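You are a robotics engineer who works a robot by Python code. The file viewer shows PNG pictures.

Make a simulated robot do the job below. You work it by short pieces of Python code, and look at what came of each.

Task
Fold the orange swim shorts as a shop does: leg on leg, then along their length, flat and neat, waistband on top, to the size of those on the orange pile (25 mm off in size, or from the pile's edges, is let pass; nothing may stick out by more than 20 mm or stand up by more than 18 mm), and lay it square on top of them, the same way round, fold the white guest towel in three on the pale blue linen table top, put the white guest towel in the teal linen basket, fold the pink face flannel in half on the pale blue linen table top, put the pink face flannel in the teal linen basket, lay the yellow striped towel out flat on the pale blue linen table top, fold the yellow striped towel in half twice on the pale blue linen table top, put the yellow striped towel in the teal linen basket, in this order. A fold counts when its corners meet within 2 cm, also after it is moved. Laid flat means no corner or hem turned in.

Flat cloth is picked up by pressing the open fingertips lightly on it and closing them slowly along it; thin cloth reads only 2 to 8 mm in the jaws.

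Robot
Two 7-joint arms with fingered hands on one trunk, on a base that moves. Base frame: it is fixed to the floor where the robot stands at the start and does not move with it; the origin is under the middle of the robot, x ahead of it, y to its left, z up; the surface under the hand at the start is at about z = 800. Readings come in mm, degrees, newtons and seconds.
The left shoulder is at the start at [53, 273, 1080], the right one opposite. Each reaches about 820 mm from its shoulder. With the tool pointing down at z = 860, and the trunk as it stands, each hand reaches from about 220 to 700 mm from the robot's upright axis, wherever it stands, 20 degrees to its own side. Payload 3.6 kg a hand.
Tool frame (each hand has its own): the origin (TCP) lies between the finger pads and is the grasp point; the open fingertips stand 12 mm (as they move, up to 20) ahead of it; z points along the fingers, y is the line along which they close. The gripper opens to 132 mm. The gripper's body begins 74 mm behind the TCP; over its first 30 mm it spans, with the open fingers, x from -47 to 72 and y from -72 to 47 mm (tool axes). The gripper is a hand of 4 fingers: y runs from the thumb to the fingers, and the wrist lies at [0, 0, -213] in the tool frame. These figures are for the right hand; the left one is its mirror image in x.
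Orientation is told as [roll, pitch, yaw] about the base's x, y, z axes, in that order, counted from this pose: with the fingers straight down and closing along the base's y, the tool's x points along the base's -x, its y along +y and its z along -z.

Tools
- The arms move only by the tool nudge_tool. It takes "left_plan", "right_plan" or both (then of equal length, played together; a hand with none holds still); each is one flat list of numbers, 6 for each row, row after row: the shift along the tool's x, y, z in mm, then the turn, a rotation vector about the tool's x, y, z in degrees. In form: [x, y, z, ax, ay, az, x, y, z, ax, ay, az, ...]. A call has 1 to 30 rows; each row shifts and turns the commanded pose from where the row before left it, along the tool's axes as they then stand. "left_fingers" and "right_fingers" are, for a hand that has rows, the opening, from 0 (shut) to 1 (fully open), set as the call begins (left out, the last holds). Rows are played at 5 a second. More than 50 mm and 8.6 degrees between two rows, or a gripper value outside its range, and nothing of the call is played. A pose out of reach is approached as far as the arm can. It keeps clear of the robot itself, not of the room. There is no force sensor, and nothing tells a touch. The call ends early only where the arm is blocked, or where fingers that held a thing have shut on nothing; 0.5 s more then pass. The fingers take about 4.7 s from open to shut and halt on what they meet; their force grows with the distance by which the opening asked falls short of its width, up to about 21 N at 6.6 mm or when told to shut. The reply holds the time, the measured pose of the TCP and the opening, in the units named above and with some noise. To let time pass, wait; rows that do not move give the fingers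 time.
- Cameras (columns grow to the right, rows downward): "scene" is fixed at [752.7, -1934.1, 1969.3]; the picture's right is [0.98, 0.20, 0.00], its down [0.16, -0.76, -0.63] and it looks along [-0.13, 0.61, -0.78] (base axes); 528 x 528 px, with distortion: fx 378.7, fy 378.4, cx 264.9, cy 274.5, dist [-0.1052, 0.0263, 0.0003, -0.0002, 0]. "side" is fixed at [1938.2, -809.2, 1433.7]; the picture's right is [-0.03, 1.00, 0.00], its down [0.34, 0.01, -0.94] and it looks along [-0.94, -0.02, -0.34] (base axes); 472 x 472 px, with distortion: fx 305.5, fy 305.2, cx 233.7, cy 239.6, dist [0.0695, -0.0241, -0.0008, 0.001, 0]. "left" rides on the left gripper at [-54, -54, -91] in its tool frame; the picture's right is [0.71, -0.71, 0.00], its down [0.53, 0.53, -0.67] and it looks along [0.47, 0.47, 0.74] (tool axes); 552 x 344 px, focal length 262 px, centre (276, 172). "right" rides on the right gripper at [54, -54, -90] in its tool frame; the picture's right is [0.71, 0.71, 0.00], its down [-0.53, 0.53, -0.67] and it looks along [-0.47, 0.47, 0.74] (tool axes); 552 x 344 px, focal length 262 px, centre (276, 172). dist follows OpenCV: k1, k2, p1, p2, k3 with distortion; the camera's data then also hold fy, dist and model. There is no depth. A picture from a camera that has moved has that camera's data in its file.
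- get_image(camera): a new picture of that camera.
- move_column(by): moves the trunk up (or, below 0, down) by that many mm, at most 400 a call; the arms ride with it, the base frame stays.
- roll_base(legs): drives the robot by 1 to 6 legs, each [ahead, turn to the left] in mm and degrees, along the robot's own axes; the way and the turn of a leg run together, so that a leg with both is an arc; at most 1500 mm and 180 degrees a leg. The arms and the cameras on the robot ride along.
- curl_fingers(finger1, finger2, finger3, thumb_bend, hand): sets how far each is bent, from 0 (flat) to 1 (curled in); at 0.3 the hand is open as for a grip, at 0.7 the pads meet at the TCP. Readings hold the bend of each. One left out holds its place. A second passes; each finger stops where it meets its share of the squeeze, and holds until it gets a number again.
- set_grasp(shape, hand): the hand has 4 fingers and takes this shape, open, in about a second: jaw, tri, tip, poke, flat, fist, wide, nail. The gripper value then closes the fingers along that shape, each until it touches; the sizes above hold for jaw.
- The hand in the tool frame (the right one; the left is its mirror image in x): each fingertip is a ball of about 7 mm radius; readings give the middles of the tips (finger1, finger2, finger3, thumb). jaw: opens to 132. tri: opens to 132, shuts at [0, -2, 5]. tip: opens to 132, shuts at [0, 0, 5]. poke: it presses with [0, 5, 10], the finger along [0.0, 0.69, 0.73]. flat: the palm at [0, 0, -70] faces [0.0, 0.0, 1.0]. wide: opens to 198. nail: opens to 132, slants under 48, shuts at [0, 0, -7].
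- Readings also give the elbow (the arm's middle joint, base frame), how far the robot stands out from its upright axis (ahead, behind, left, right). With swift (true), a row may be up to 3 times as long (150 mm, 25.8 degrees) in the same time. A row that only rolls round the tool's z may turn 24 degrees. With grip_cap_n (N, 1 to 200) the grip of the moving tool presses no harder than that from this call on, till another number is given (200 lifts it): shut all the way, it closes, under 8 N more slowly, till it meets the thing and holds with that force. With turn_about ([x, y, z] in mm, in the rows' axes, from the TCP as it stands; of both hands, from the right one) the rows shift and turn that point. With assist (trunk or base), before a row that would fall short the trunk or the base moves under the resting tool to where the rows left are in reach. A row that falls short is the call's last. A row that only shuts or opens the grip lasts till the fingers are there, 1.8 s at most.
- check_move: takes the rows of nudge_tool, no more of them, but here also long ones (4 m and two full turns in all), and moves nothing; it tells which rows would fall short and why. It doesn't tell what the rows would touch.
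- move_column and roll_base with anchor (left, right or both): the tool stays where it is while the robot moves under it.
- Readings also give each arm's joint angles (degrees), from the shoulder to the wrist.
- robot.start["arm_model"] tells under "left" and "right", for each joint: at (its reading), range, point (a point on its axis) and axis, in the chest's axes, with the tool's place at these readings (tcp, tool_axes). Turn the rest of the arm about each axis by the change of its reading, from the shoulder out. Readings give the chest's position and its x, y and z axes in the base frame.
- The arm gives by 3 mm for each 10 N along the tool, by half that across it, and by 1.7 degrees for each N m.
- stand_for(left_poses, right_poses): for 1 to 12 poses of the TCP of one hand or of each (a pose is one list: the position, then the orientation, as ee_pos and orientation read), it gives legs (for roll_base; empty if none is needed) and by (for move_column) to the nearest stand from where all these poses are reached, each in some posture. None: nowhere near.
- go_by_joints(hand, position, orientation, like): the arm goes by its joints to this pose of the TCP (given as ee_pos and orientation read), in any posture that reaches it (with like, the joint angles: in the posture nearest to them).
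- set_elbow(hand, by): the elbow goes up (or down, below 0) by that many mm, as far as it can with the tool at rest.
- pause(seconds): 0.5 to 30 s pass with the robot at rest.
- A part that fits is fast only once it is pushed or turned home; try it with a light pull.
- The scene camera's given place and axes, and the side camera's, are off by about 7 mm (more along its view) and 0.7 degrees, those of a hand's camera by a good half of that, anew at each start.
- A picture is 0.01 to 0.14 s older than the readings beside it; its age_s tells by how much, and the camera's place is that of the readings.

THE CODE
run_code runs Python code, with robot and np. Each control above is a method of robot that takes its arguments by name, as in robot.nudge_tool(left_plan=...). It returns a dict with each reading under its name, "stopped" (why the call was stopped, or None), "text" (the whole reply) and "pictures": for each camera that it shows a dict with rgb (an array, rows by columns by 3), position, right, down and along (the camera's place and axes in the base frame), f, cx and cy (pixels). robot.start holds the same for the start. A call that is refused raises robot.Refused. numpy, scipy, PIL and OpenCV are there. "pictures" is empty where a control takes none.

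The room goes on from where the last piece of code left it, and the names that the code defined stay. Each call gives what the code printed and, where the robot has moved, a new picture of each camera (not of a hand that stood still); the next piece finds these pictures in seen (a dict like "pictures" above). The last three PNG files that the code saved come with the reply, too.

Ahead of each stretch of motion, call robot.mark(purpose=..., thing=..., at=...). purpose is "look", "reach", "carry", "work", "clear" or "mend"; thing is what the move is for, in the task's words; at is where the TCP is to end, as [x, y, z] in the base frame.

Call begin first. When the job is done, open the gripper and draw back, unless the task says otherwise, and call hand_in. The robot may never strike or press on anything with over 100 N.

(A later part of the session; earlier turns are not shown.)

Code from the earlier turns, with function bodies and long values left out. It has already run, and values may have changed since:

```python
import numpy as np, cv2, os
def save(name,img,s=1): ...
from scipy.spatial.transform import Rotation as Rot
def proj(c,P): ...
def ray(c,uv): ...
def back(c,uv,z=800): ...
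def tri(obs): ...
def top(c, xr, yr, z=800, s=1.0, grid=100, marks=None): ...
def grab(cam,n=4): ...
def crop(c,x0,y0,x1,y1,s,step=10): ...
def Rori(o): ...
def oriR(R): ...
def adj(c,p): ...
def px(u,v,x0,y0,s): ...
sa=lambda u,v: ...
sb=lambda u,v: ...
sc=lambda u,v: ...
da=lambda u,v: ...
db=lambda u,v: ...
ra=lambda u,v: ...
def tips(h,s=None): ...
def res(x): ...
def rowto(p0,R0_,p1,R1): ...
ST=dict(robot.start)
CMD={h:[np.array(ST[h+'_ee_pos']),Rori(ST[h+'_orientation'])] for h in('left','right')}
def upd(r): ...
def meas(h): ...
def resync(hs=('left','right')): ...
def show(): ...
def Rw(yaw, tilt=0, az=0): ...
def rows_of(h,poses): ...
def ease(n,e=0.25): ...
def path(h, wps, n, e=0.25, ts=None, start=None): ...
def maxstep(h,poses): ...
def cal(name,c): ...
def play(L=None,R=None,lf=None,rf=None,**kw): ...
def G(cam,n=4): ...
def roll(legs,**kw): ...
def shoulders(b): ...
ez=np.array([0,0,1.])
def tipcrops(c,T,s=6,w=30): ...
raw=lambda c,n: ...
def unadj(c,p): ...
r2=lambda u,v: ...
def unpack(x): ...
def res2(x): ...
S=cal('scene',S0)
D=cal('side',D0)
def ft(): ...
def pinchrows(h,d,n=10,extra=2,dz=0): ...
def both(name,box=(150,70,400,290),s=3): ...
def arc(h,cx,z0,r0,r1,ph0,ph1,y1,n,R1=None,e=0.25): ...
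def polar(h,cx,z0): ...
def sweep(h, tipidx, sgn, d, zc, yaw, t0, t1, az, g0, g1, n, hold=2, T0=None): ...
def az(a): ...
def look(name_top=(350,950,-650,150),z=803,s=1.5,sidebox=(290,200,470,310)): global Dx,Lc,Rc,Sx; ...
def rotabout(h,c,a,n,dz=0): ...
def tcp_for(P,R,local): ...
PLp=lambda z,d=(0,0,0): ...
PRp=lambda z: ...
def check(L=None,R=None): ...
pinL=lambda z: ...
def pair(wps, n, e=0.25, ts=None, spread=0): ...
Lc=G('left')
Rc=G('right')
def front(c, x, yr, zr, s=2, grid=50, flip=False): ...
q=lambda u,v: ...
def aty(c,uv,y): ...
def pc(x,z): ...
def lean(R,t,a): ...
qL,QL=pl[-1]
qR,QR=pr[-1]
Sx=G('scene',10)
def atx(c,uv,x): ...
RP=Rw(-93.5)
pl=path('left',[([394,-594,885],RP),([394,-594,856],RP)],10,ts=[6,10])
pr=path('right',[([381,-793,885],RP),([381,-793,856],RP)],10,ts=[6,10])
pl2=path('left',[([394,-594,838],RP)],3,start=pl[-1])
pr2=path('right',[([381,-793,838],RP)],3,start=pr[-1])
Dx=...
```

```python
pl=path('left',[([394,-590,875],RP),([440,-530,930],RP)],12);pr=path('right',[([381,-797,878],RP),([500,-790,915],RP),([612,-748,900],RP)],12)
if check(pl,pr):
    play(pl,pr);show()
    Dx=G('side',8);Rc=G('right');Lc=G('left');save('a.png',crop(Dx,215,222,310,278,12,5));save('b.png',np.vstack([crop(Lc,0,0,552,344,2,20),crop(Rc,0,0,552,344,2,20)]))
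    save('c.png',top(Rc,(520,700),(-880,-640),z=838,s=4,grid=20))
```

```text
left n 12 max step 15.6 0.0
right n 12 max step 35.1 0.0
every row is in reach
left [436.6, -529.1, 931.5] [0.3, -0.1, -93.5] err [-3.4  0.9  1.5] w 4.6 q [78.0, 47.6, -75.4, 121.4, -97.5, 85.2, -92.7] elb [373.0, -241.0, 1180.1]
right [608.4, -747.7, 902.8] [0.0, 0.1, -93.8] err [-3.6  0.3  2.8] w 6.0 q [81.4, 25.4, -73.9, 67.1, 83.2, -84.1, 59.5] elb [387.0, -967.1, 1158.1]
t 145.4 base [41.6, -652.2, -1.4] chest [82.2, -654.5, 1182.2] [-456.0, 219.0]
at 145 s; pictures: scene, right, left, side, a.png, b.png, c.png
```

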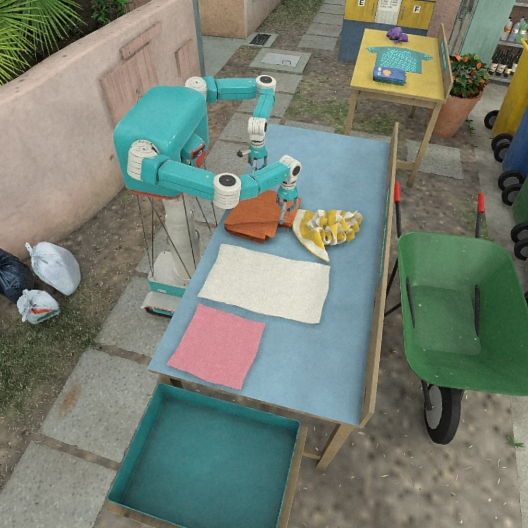

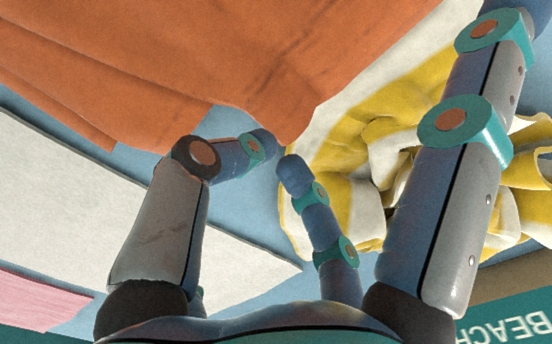

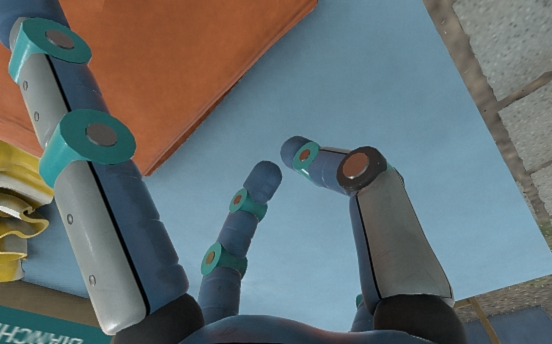

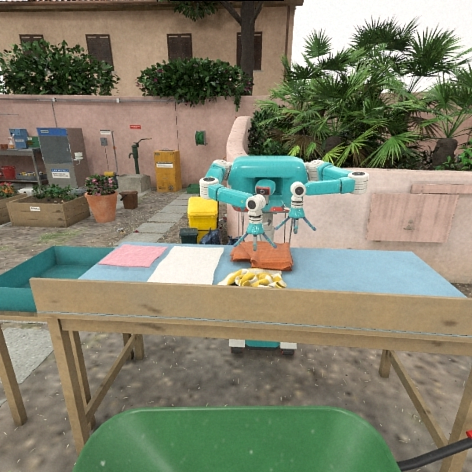

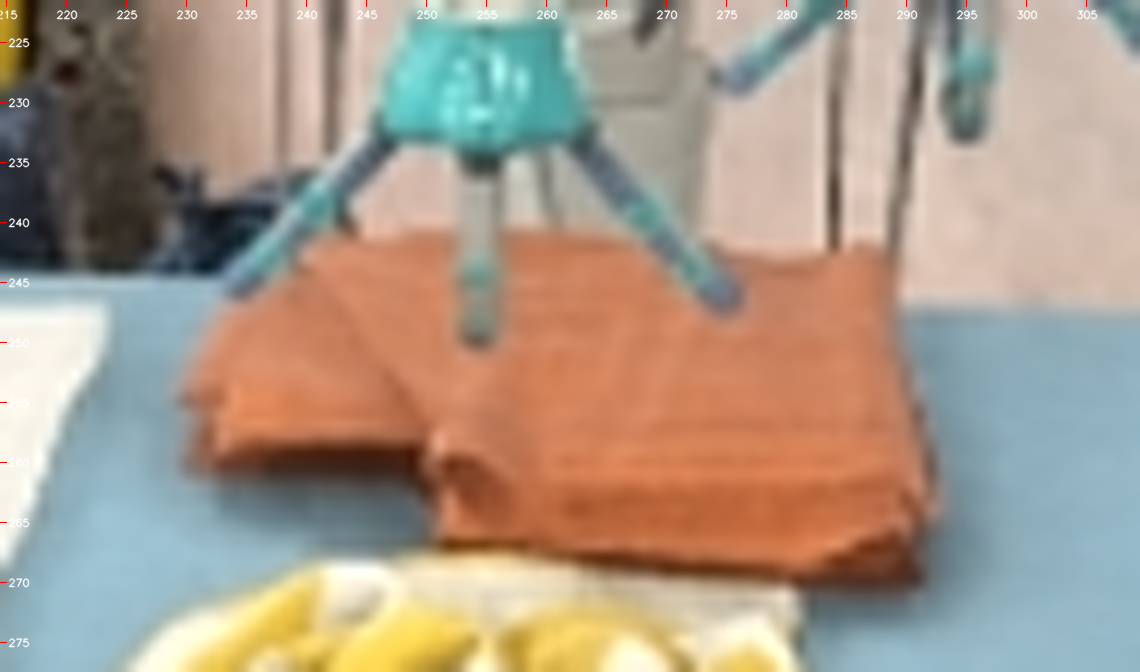

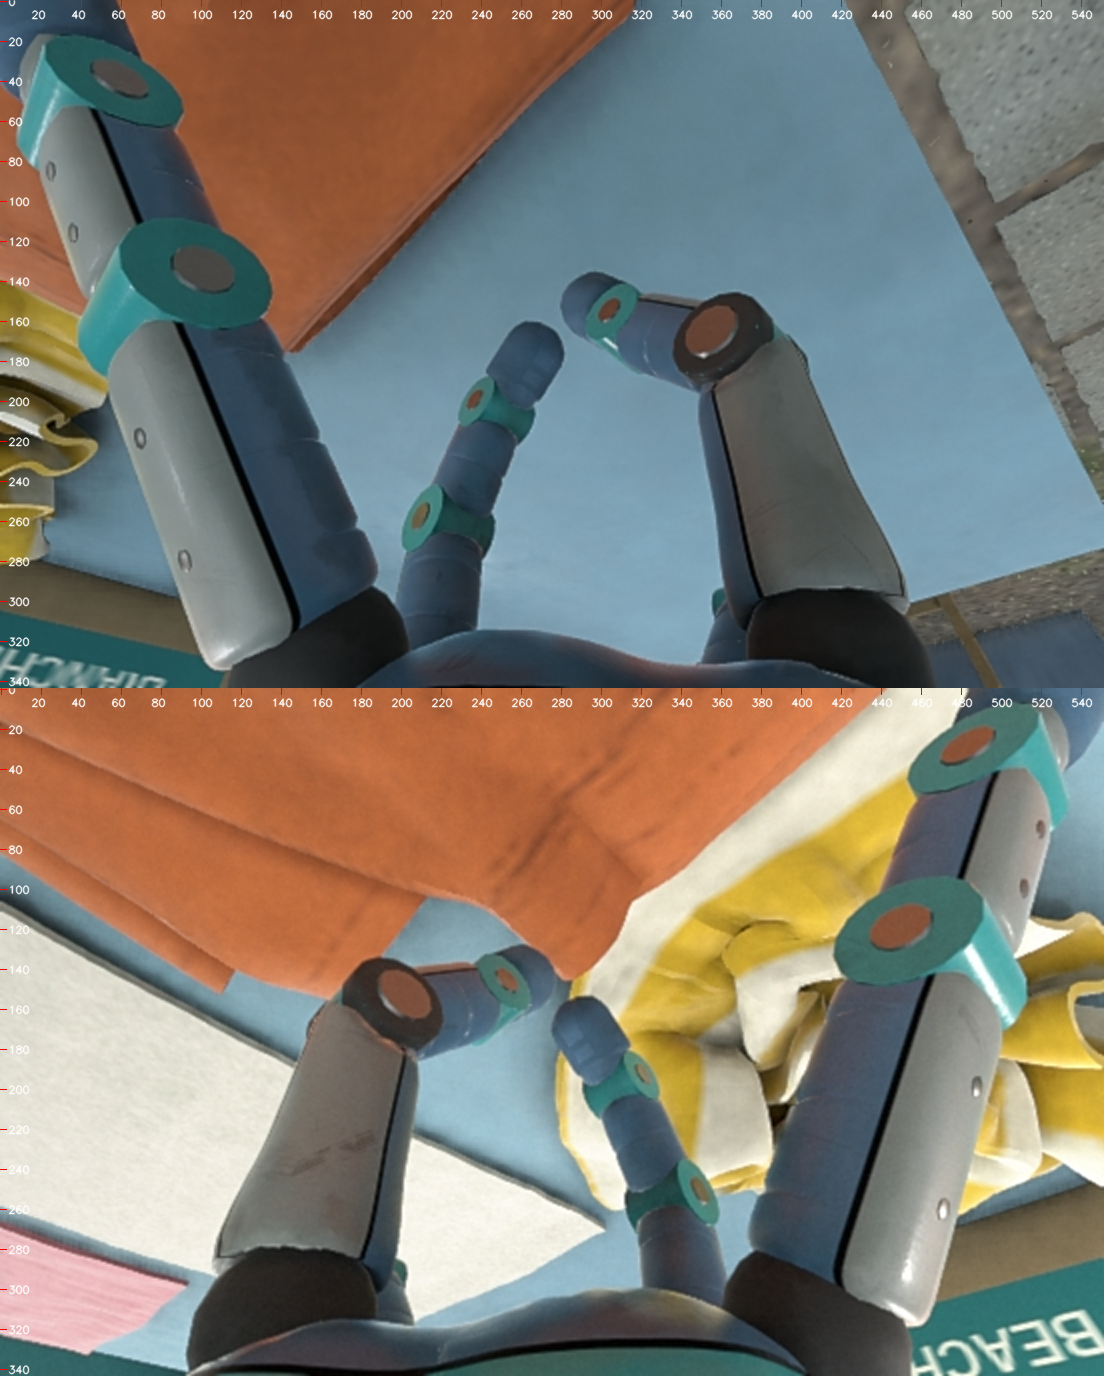

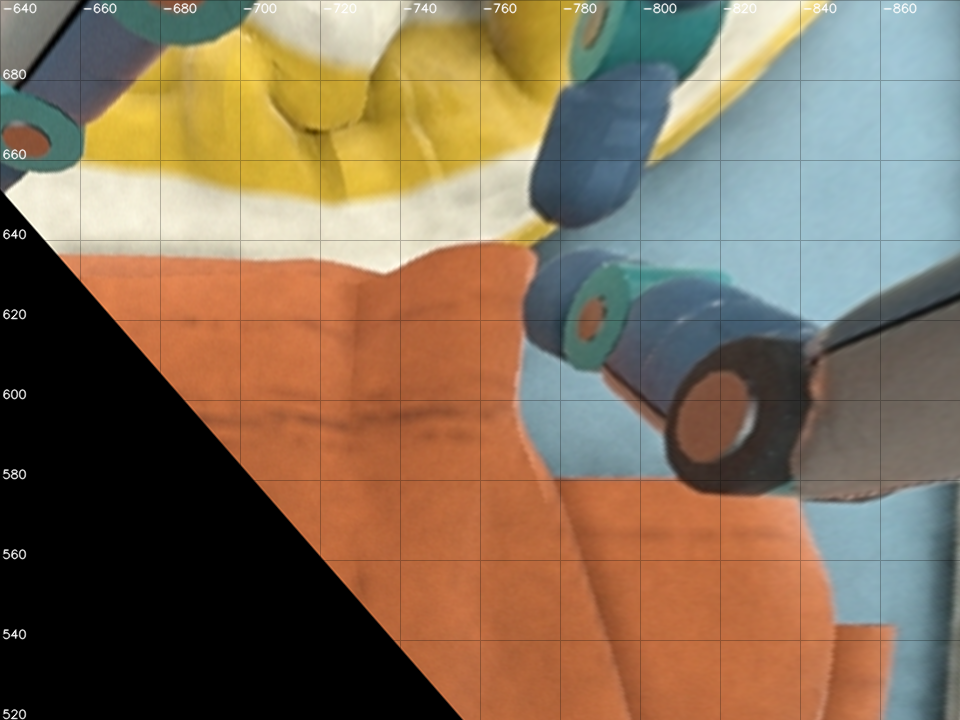

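```python
resync(['right'])
pr=path('right',[([614,-750,860],RP),([614,-750,835],RP)],6,ts=[2,4]);pr+=pr[-1:]*2
pr+=path('right',[([614,-750,872],RP),([500,-742,895],RP),([386,-735,872],RP),([386,-735,838],RP)],17,ts=[2,5,8,10.5],start=pr[-1]);pr+=pr[-1:]*2
pr+=path('right',[([386,-735,880],RP)],3,start=pr[-1])
if check(None,pr):
    play(None,pr);show()
    Dx=G('side',8);Rc=G('right');Sx=G('scene',6);save('a.png',crop(Dx,215,222,310,278,12,5));save('b.png',crop(Sx,218,168,308,248,11,5))
```

```text
right n 30 max step 36.4 0.1
every row is in reach
left [436.7, -529.0, 931.5] [0.3, -0.1, -93.5] err [-3.3  1.   1.5] w 4.6 q [78.1, 47.7, -75.3, 121.4, -97.4, 85.3, -92.7] elb [373.0, -241.0, 1180.1]
right [386.4, -736.9, 879.1] [0.5, 0.2, -93.3] err [ 0.4 -1.9 -0.9] w 2.0 q [74.2, 34.1, -80.2, 120.6, 72.7, -85.6, 103.2] elb [370.0, -1023.8, 1132.0]
t 152.5 base [41.6, -652.2, -1.4] chest [82.2, -654.6, 1181.8] [-456.0, 219.0]
at 153 s; pictures: scene, right, side, a.png, b.png
```

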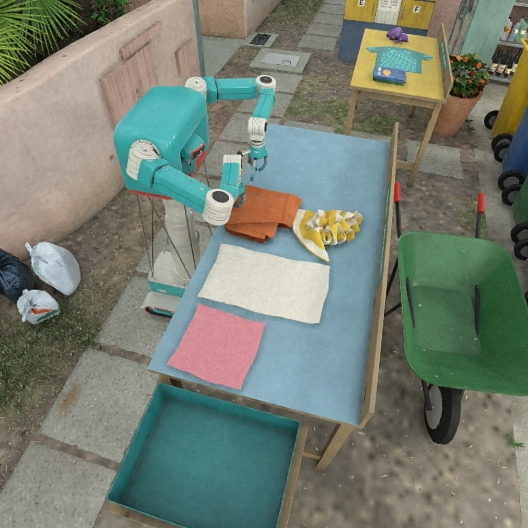

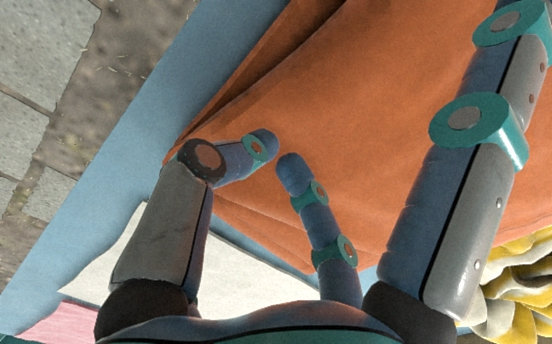

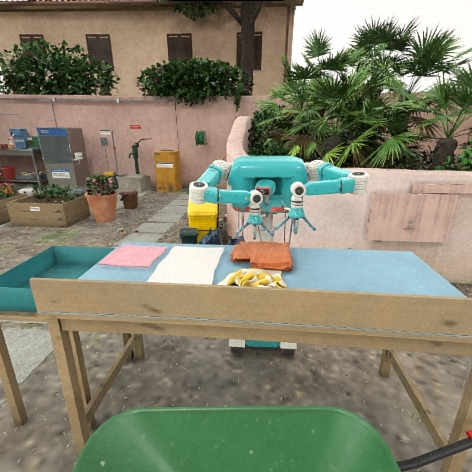

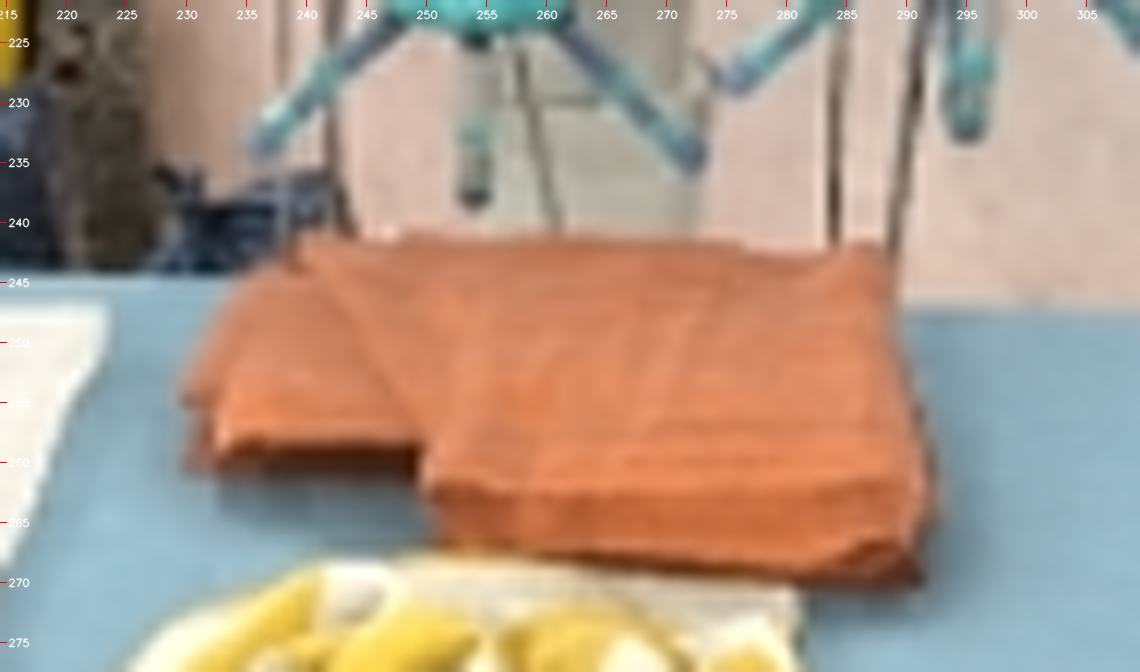

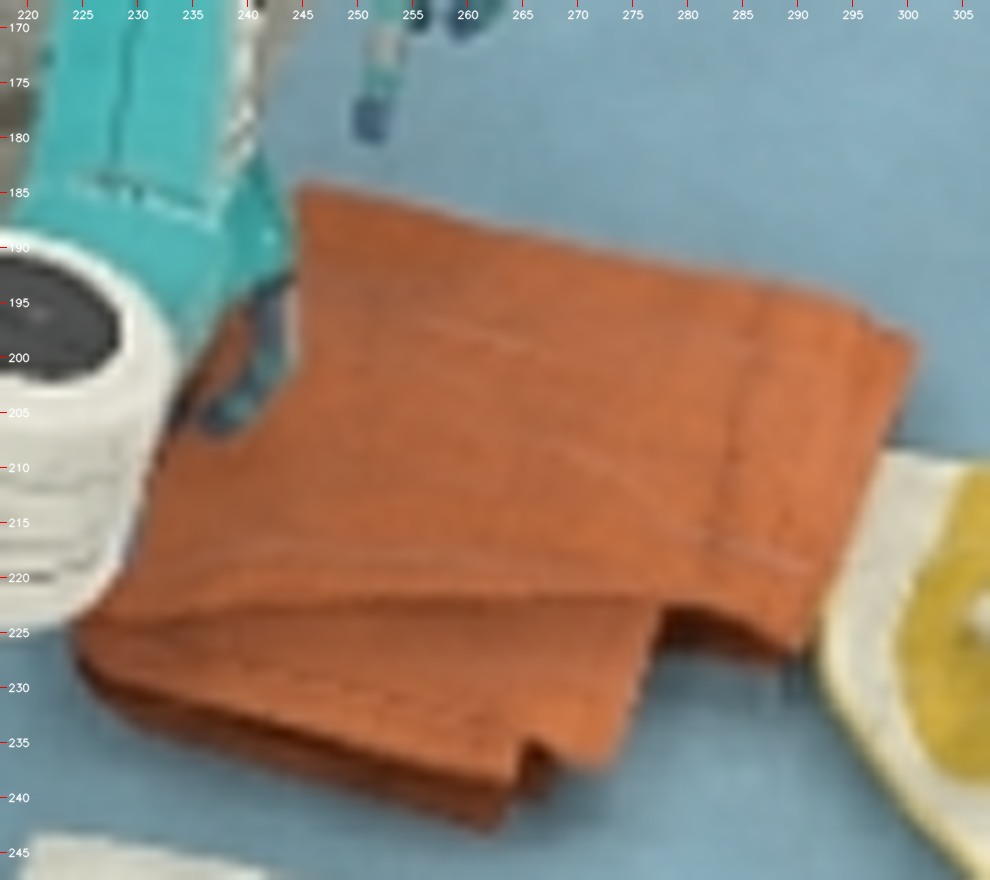

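```python
robot.mark(purpose='mend',thing='orange swim shorts',at=[528,-870,832])
resync(['left'])
RE=Rw(-4,45,86);RpL=Rw(-4,30,-94)
PE=lambda up:(tcp_for(up,RE,[0,16,5]),RE)   # up: middle of the upper fingertip
tL=np.array([415.,-778,0])
PLp=lambda z,d=(0,0,0):(tcp_for(tL+ez*(z+7)+d,RpL,[0,20,5]),RpL)
pr=path('right',[([440,-850,915],Rw(-50,15,86)),PE([526,-875,862])],19)
pl=path('left',[([425,-620,925],Rw(-55,10,-94)),PLp(875)],19)
fr=pr+path('right',[PE([526,-857,836]),PE([542,-850,836])],5,start=pr[-1]);fl=pl+path('left',[PLp(828),PLp(828,(-18,0,0))],5,start=pl[-1])
if check(fl,fr):
    play(pl,pr,lf=26/132,rf=18/132);show();ft()
    Rc=G('right');Lc=G('left');save('a.png',crop(Rc,0,0,552,344,2.6,20));save('b.png',crop(Lc,0,0,552,344,2.6,20))
```

```text
left n 24 max step 20.0 5.8
right n 24 max step 20.5 6.1
every row is in reach
left [414.3, -793.1, 896.3] [-30.1, 0.0, -4.2] err [ 0.3 -0.3 -0. ] w 25.7 q [68.7, 13.7, -70.0, 97.1, -113.7, 65.3, -0.6] elb [380.0, -397.0, 1074.2]
right [527.1, -890.6, 854.4] [45.0, -0.3, -3.7] err [ 2.1 -0.8  0.2] w 15.5 q [44.9, 62.3, -57.9, 92.4, 115.2, -51.7, -70.9] elb [242.0, -1180.8, 1092.2]
t 157.4 base [41.6, -652.2, -1.4] chest [82.4, -654.6, 1182.1] [-456.0, 219.0]
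left [[-96.3, 0.2, -8.2], [0.1, 20.2, 4.6], [95.1, 0.6, -7.7], [0.4, -19.6, 5.1]] [0.05, 0.62, 0.06, 0.62] tip z [896.3 875.2 895.7 894.7]
right [[95.6, -1.2, -8.6], [0.0, 15.0, 5.5], [-96.3, 0.0, -9.9], [0.2, -15.2, 6.7]] [0.05, 0.65, 0.06, 0.65] tip z [852.1 854.1 854.9 831.9]
at 157 s; pictures: scene, right, left, side, a.png, b.png
```

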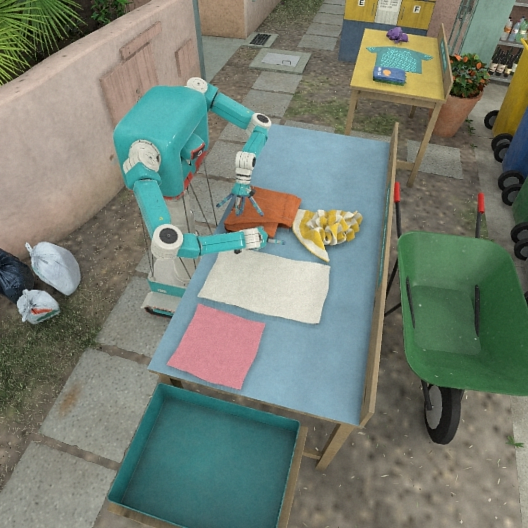

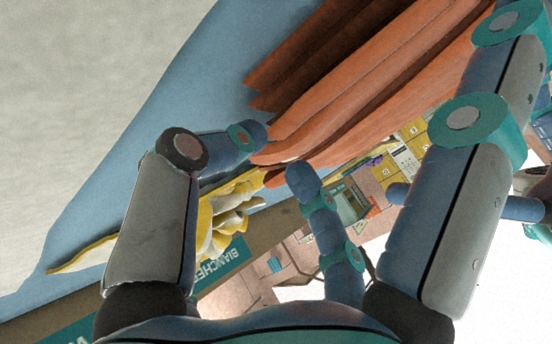

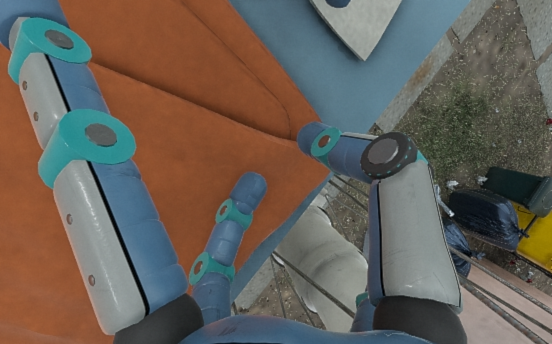

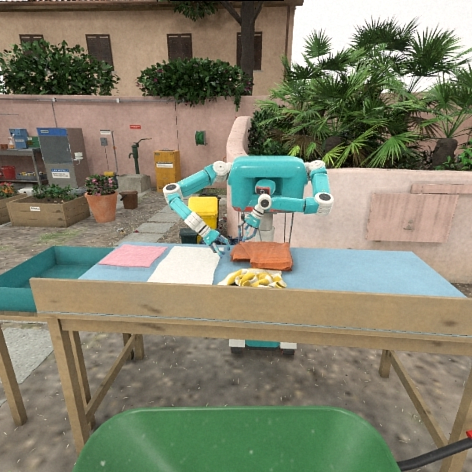

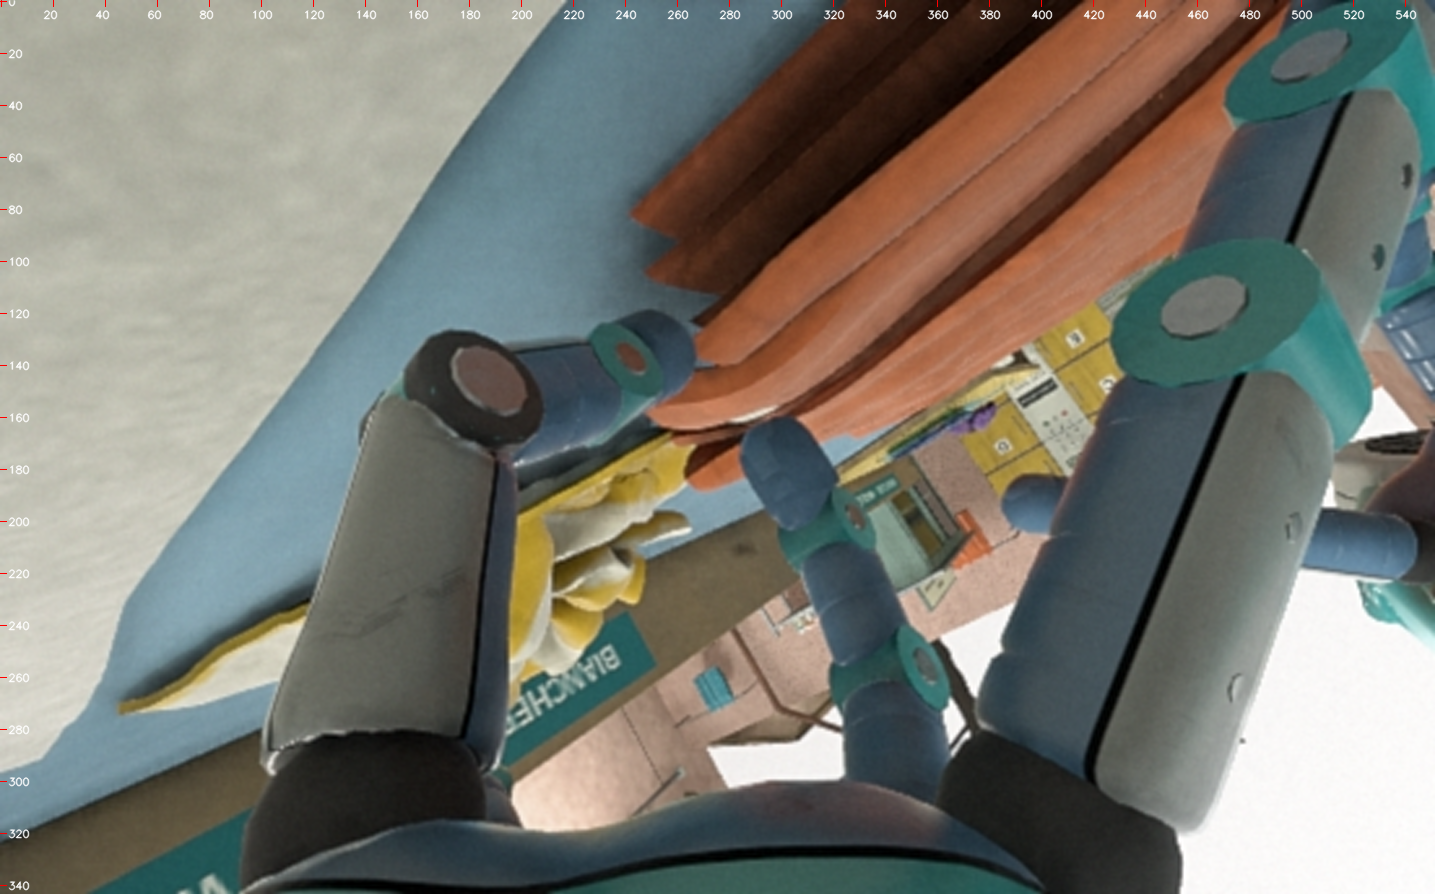

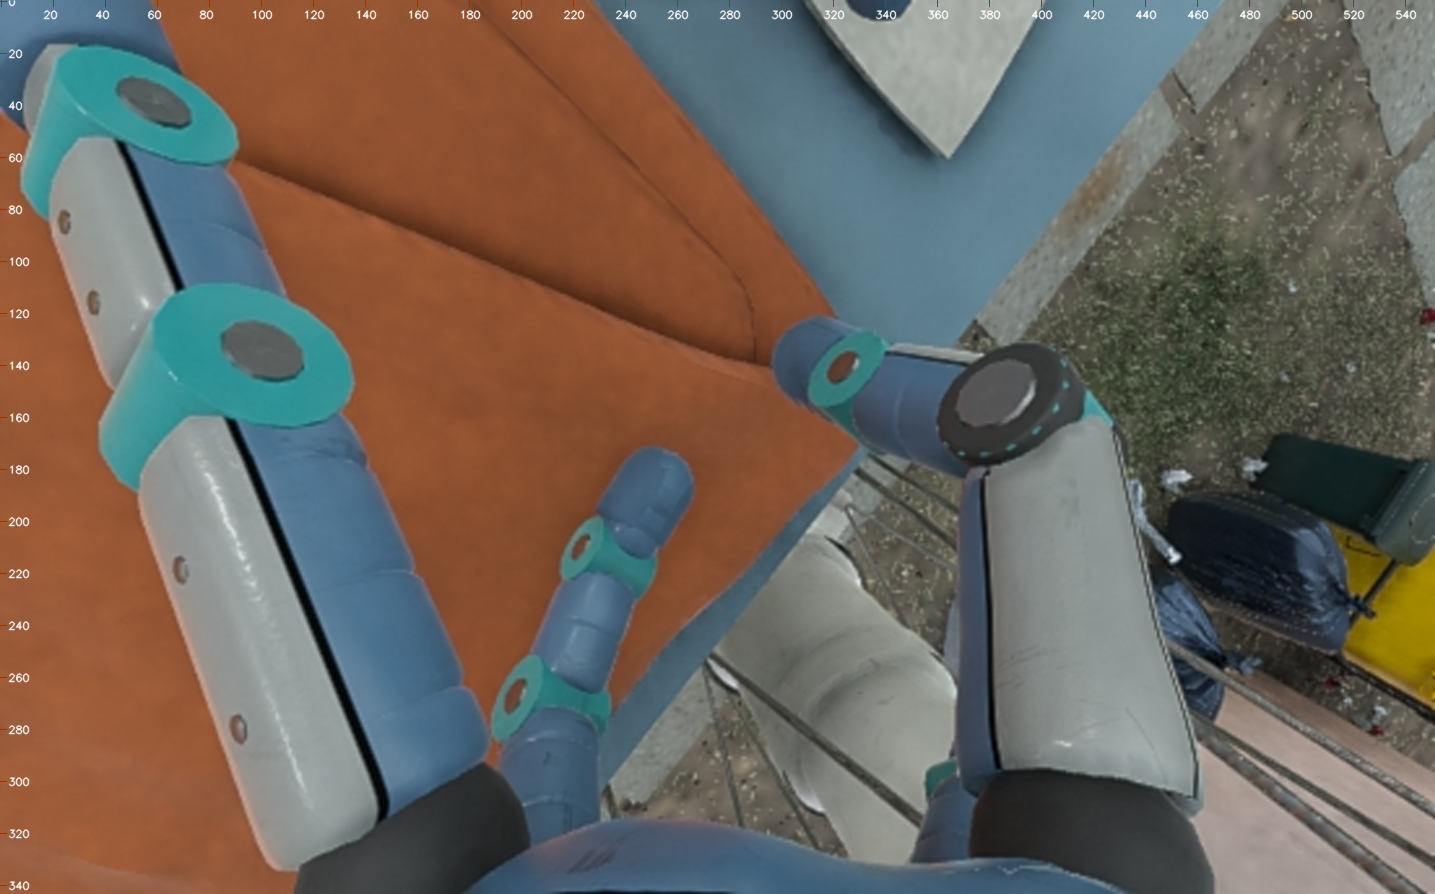

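```python
import inspect
look(name_top=(200,750,-1000,-450),z=835,s=2,sidebox=(190,215,300,290))
show()
```

```text
left [414.3, -793.1, 896.3] [-30.1, 0.0, -4.2] err [ 0.3 -0.3 -0. ] w 25.7 q [68.7, 13.7, -70.0, 97.1, -113.7, 65.3, -0.6] elb [380.0, -397.0, 1074.2]
right [527.1, -890.6, 854.4] [45.0, -0.3, -3.7] err [ 2.1 -0.8  0.2] w 15.5 q [44.9, 62.3, -57.9, 92.4, 115.2, -51.7, -70.9] elb [242.0, -1180.8, 1092.2]
t 157.4 base [41.6, -652.2, -1.4] chest [82.4, -654.6, 1182.1] [-456.0, 219.0]
at 157 s; pictures: a.png, c.png, b.png
```

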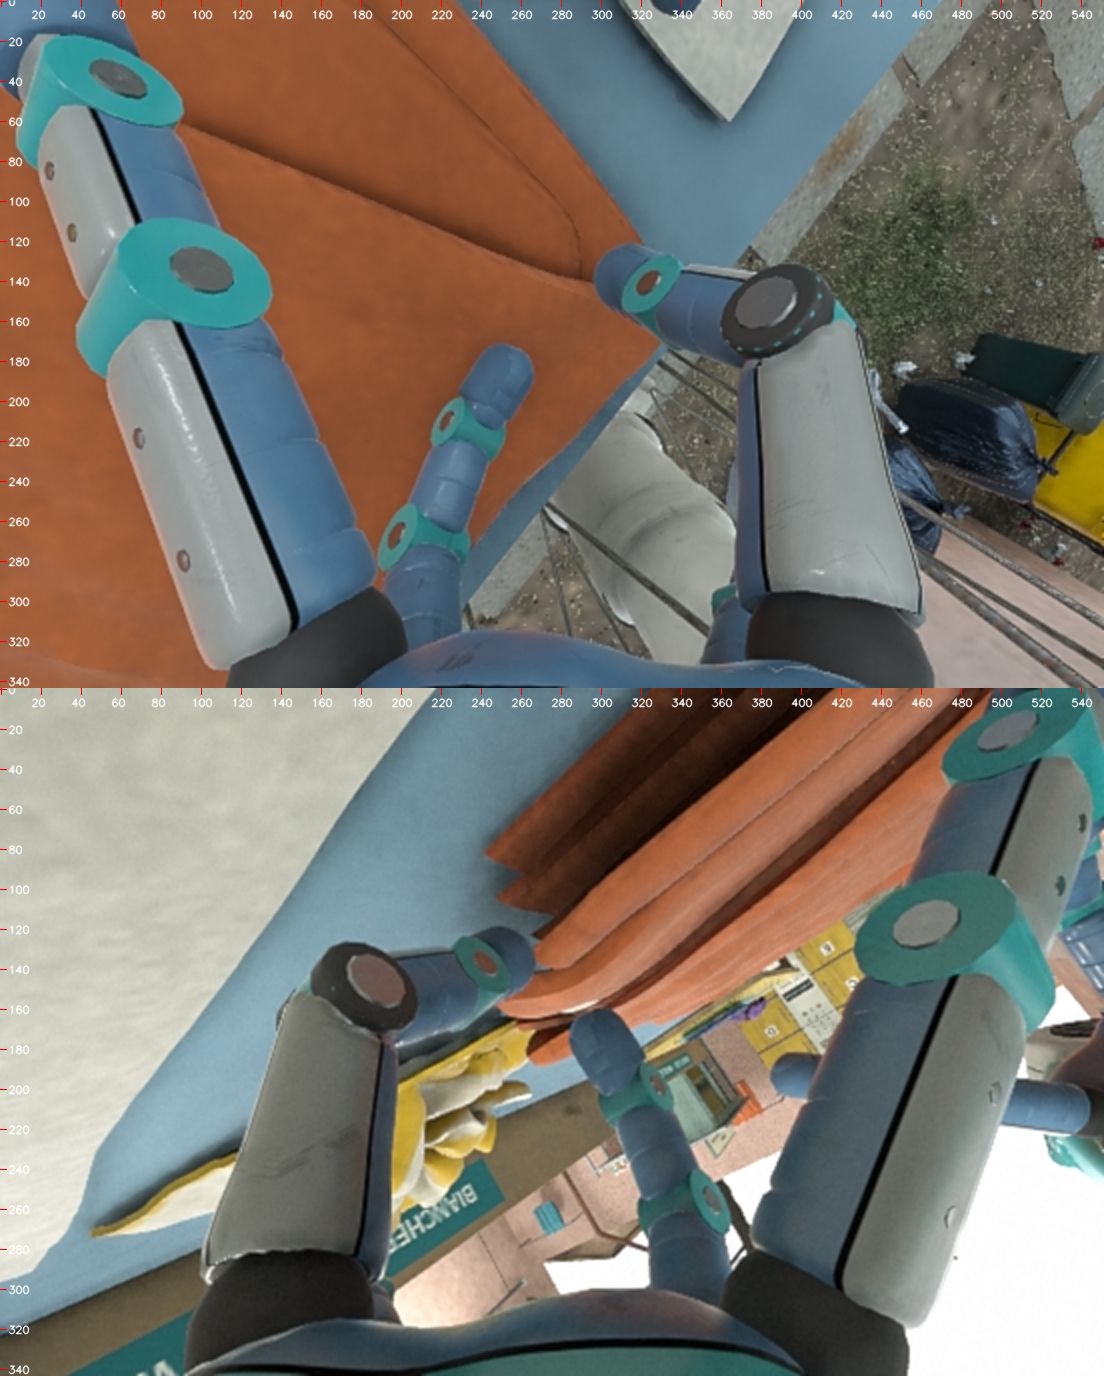

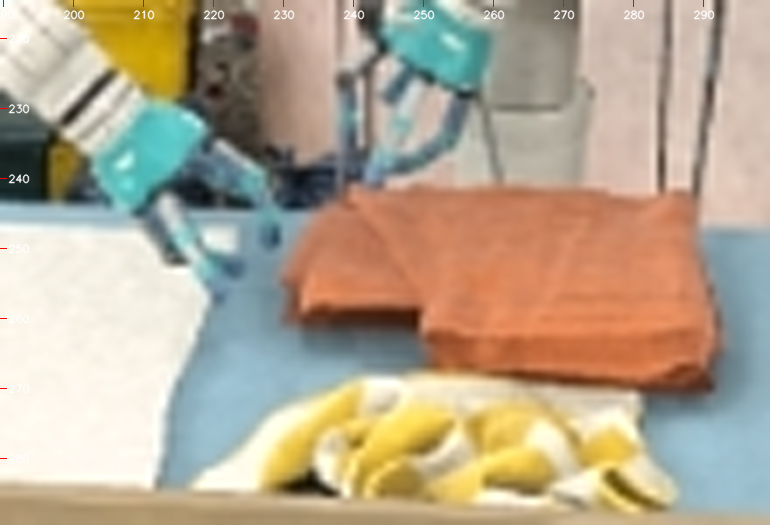

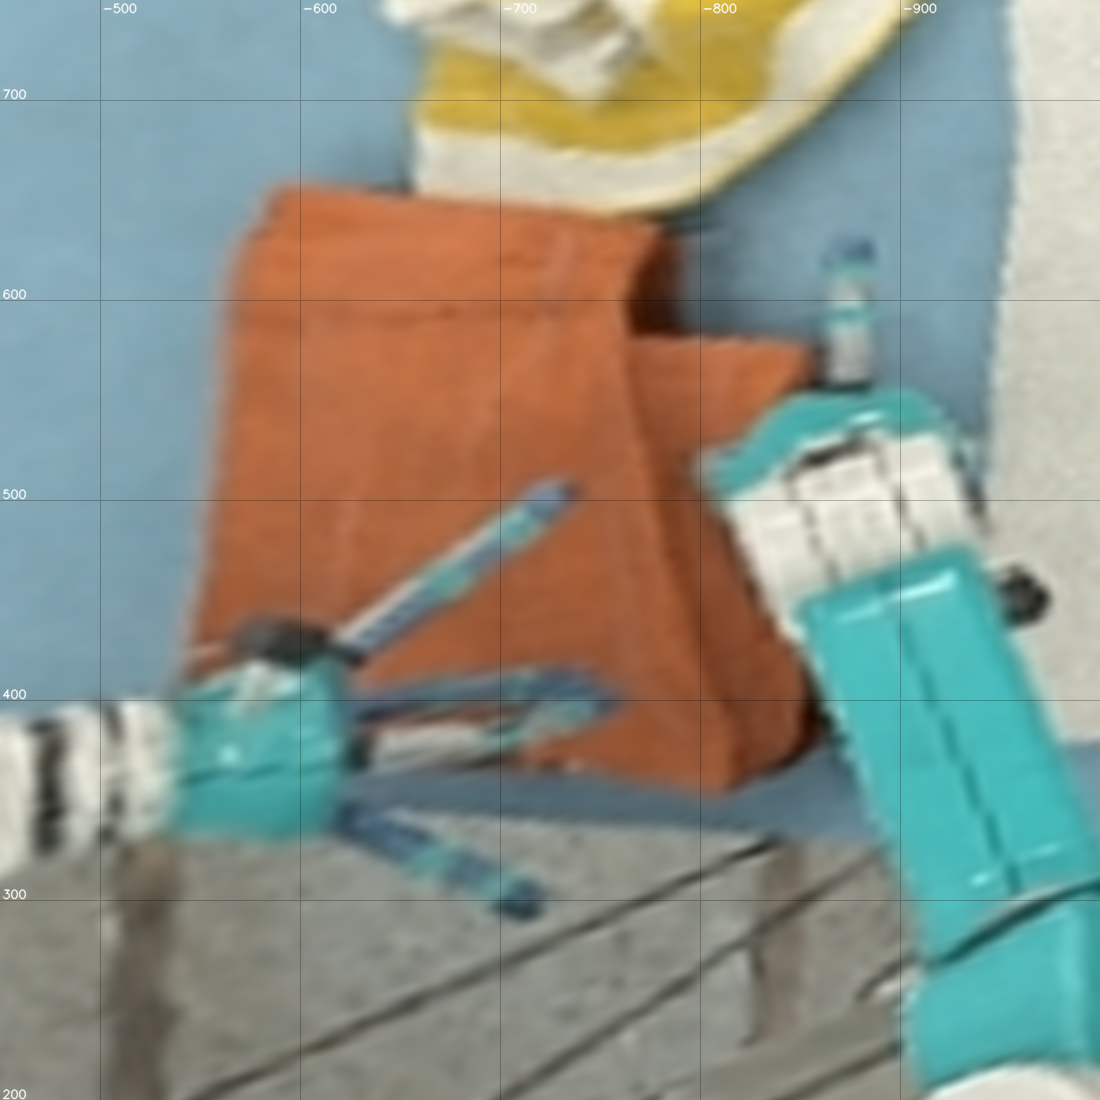

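```python
robot.mark(purpose='mend',thing='orange swim shorts',at=list(PE([526,-857,836])[0]))
Rr=path('right',[PE([526,-860,845]),PE([526,-857,837])],7)
print(check(None,Rr))
play(None,Rr)
show();print(tips('right',ST))
Rc=G('right');Lc=G('left');save('a.png',crop(Rc,180,40,420,230,5,20));save('b.png',crop(Lc,0,0,552,344,2,20))
```

```text
right n 7 max step 5.4 0.0
every row is in reach
True
left [414.2, -793.1, 896.3] [-30.1, 0.0, -4.2] err [ 0.2 -0.3 -0. ] w 25.7 q [68.7, 13.7, -70.0, 97.1, -113.7, 65.3, -0.6] elb [380.0, -397.0, 1074.2]
right [527.1, -873.2, 829.1] [45.0, -0.2, -3.7] err [ 2.1 -1.4 -0.1] w 15.5 q [44.2, 58.5, -59.4, 90.4, 112.6, -49.6, -70.7] elb [249.1, -1169.0, 1075.1]
t 159.1 base [41.6, -652.2, -1.4] chest [82.2, -654.6, 1182.1] [-456.0, 219.0]
[[ 431.2 -873.9  834. ]
 [ 528.  -858.7  835.8]
 [ 622.7 -886.4  836.4]
 [ 526.6 -879.2  813.6]]
at 159 s; pictures: scene, right, side, a.png, b.png
```

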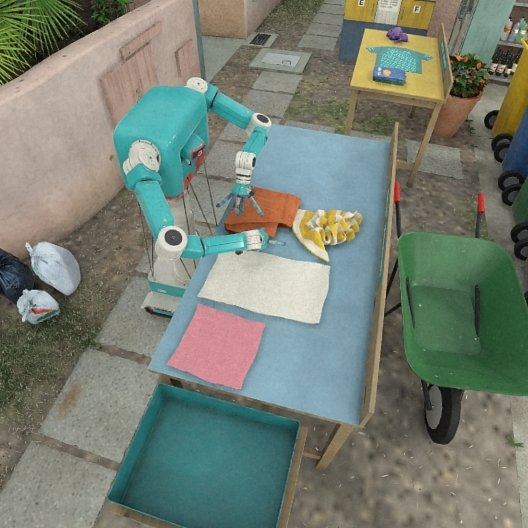

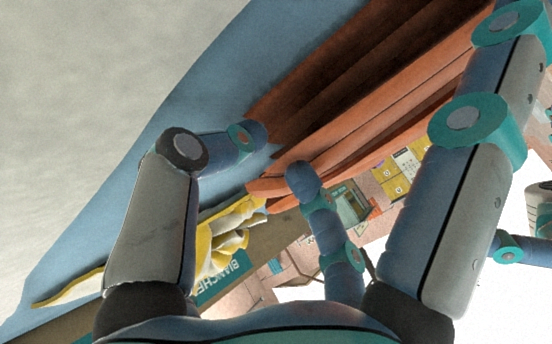

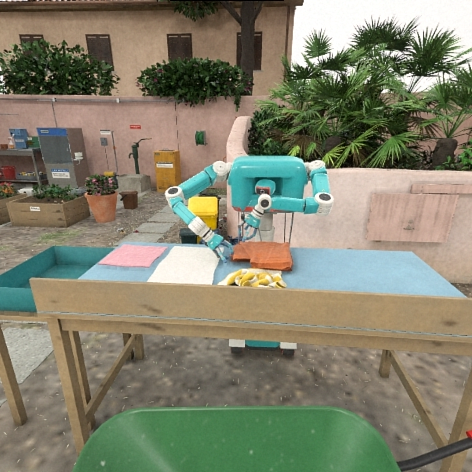

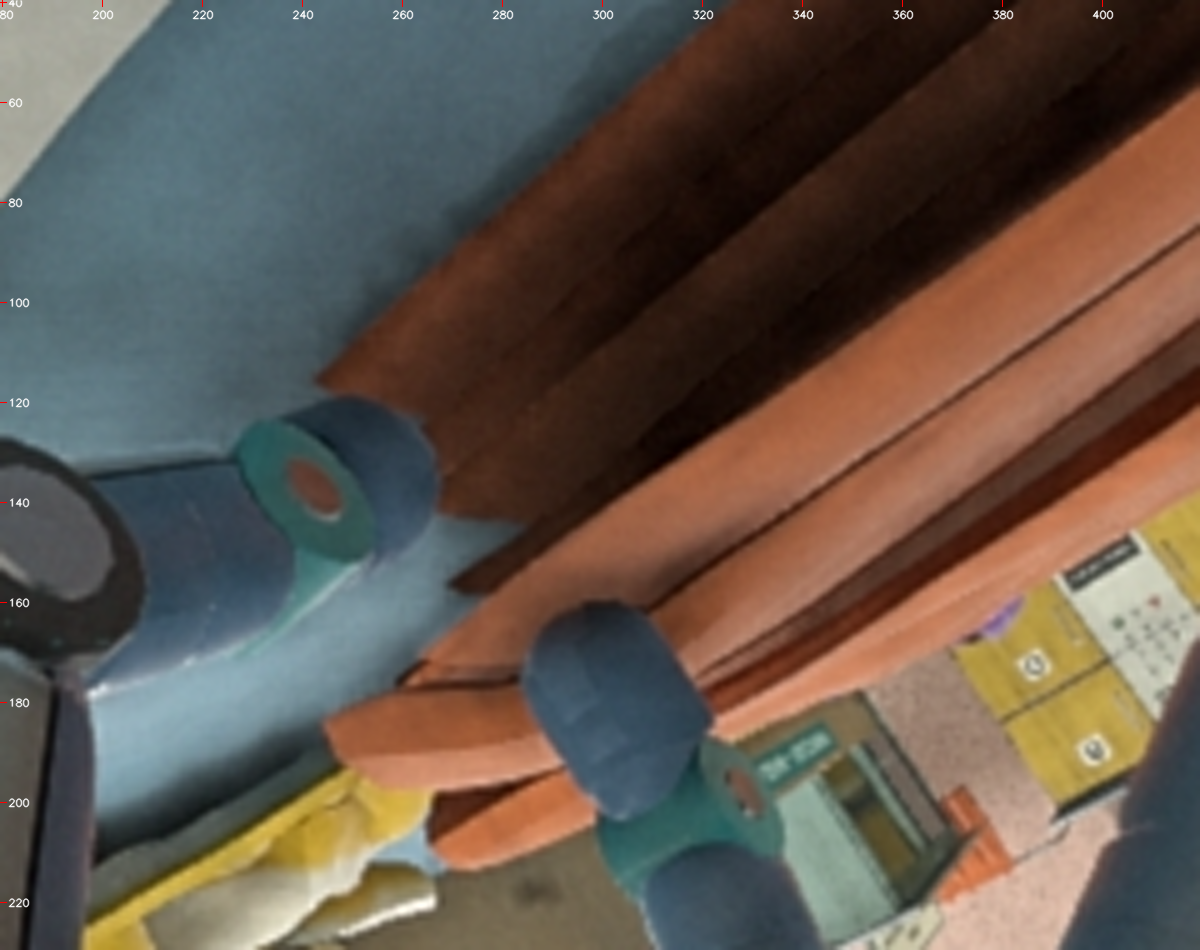

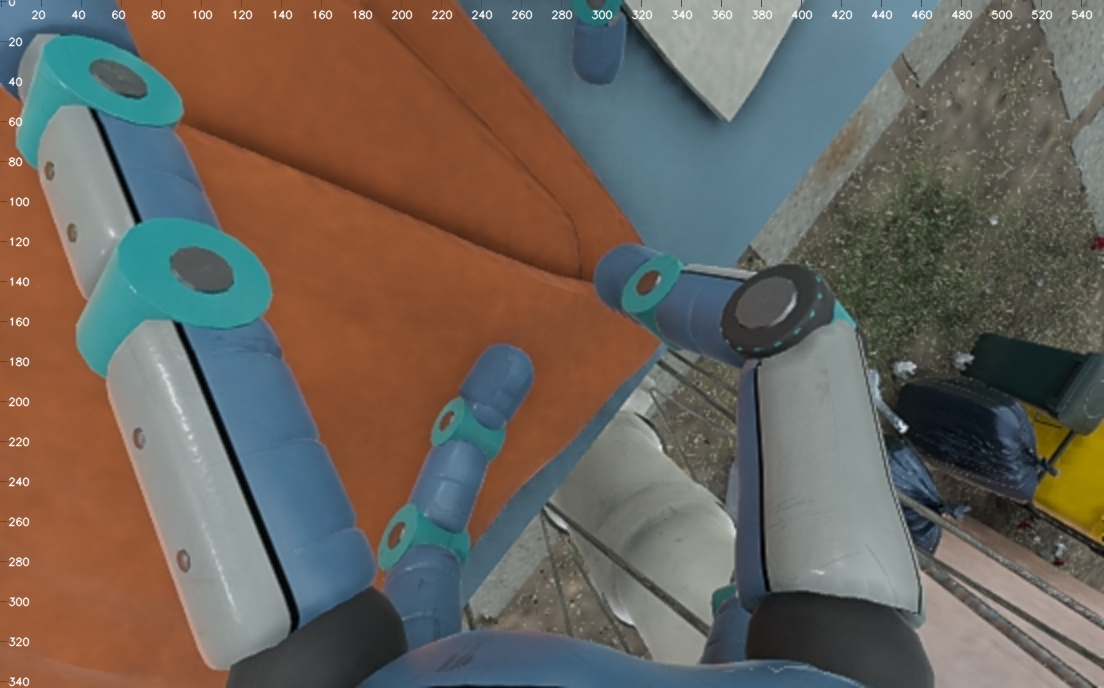

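```python
Rprev=dict(Rc);Rprev['position']=np.array(Rc['position'])+np.array([527.1,-890.6,854.4])-np.array(ST['right_ee_pos'])
for nm,a,b in[('lowest corner',(267,134),(262,173)),('above corner',(250,156),(245,184)),('pile c1',(243,83),(243,116))]:
    print(nm,tri([(Rprev,a),(Rc,b)]))
def line_from(c1,u1,u2,c2,v1,v2,xs):
    out=[]
    n1=np.cross(*ray(c1,[u1,u2]));n2=np.cross(*ray(c2,[v1,v2]))
    for x in xs:
        A=np.array([n1,n2,[1,0,0]]);b=np.array([n1@c1['position'],n2@c2['position'],x]);out.append(np.linalg.solve(A,b).round(1))
    return out
print('lowest edge',line_from(Rprev,(275,125),(425,3),Rc,(280,156),(420,57),[500,527,540]))
for p in tips('right',ST)[[1,3]]:print(p,proj(Rc,p))
print(Rc['position'])
for uv in[(280,156),(300,141),(320,126),(310,161),(330,148),(269,157),(290,141),(310,126)]:
    d=ray(Rc,uv)[0];p=np.array(Rc['position']);print(uv,[(p+d*(x-p[0])/d[0]).round(1) for x in(515,527,540)])
```

```text
lowest corner (array([ 542.1, -862.7,  826.6]), [2.5, 2.5])
above corner (array([ 593.5, -818.1,  813. ]), [2.5, 2.5])
pile c1 (array([ 534.9, -865.2,  795. ]), [0.2, 0.2])
lowest edge [array([ 500. , -831. ,  817.4]), array([ 527. , -830.6,  815.8]), array([ 540. , -830.4,  815. ])]
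[ 528.  -858.7  835.8] [298.7 173.9]
[ 526.6 -879.2  813.6] [253.8 136.5]
[ 465.3 -972.7  854.6]
(280, 156) [array([ 515. , -887.8,  830.7]), array([ 527. , -867.3,  825. ]), array([ 540. , -845.1,  818.7])]
(300, 141) [array([ 515. , -865.1,  824.7]), array([ 527. , -839.2,  817.5]), array([ 540. , -811. ,  809.7])]
(320, 126) [array([ 515. , -831.5,  815.8]), array([ 527. , -797.3,  806.4]), array([ 540. , -760.4,  796.3])]
(310, 161) [array([ 515. , -867.3,  835.5]), array([ 527. , -841.8,  830.8]), array([ 540. , -814.3,  825.8])]
(330, 148) [array([ 515. , -837.1,  830.6]), array([ 527. , -804.4,  824.8]), array([ 540. , -768.9,  818.5])]
(269, 157) [array([ 515. , -894.9,  830.5]), array([ 527. , -876.2,  824.6]), array([ 540. , -855.8,  818.3])]
(290, 141) [array([ 515. , -873.8,  824.4]), array([ 527., -850.,  817.]), array([ 540. , -824.1,  809.1])]
(310, 126) [array([ 515. , -844.5,  816. ]), array([ 527. , -813.6,  806.6]), array([ 540. , -780.1,  796.5])]
at 159 s; pictures: none, as the robot has not moved
```

```python
p0=CMD['right'][0].copy();p1=p0+np.array([0,4.5,-3.5])
Rr=path('right',[(p1,RE)],5)
Lr=path('left',[PLp(846)],5)
print(check(Lr,Rr))
play(Lr,Rr)
yd=RE[:,1]
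Rr=pinchrows('right',yd*6,n=3,extra=3)
Lr=path('left',[PLp(838)],6)
play(Lr,Rr,rf=0.0)
show();print(tips('right',ST));print(tips('left',ST))
Rc=G('right');Lc=G('left');save('a.png',crop(Rc,180,40,420,230,5,20));save('b.png',crop(Lc,0,0,552,344,2,20))
```

```text
left n 5 max step 6.7 0.0
right n 5 max step 1.3 0.0
every row is in reach
True
left [413.6, -792.2, 859.4] [-29.9, 0.2, -4.2] err [-0.4  0.6  0.1] w 25.9 q [65.6, 12.8, -72.6, 94.1, -116.0, 62.3, -2.6] elb [371.8, -396.0, 1055.0]
right [527.0, -864.1, 830.6] [45.0, -0.3, -3.7] err [ 1.7 -1.   0.6] w 0.0 q [45.7, 58.3, -61.2, 91.2, 112.6, -48.2, -69.3] elb [253.9, -1166.0, 1077.9]
t 162.2 base [41.6, -652.2, -1.4] chest [82.2, -654.6, 1181.4] [-456.0, 219.0]
[[ 438.  -861.1  833. ]
 [ 527.7 -850.8  831.9]
 [ 616.9 -872.9  833.8]
 [ 527.6 -861.5  825.3]]
[[ 510.  -795.   866.1]
 [ 414.6 -777.   845.3]
 [ 319.1 -780.9  866.1]
 [ 411.8 -811.7  864.8]]
at 163 s; pictures: scene, right, left, side, a.png, b.png
```

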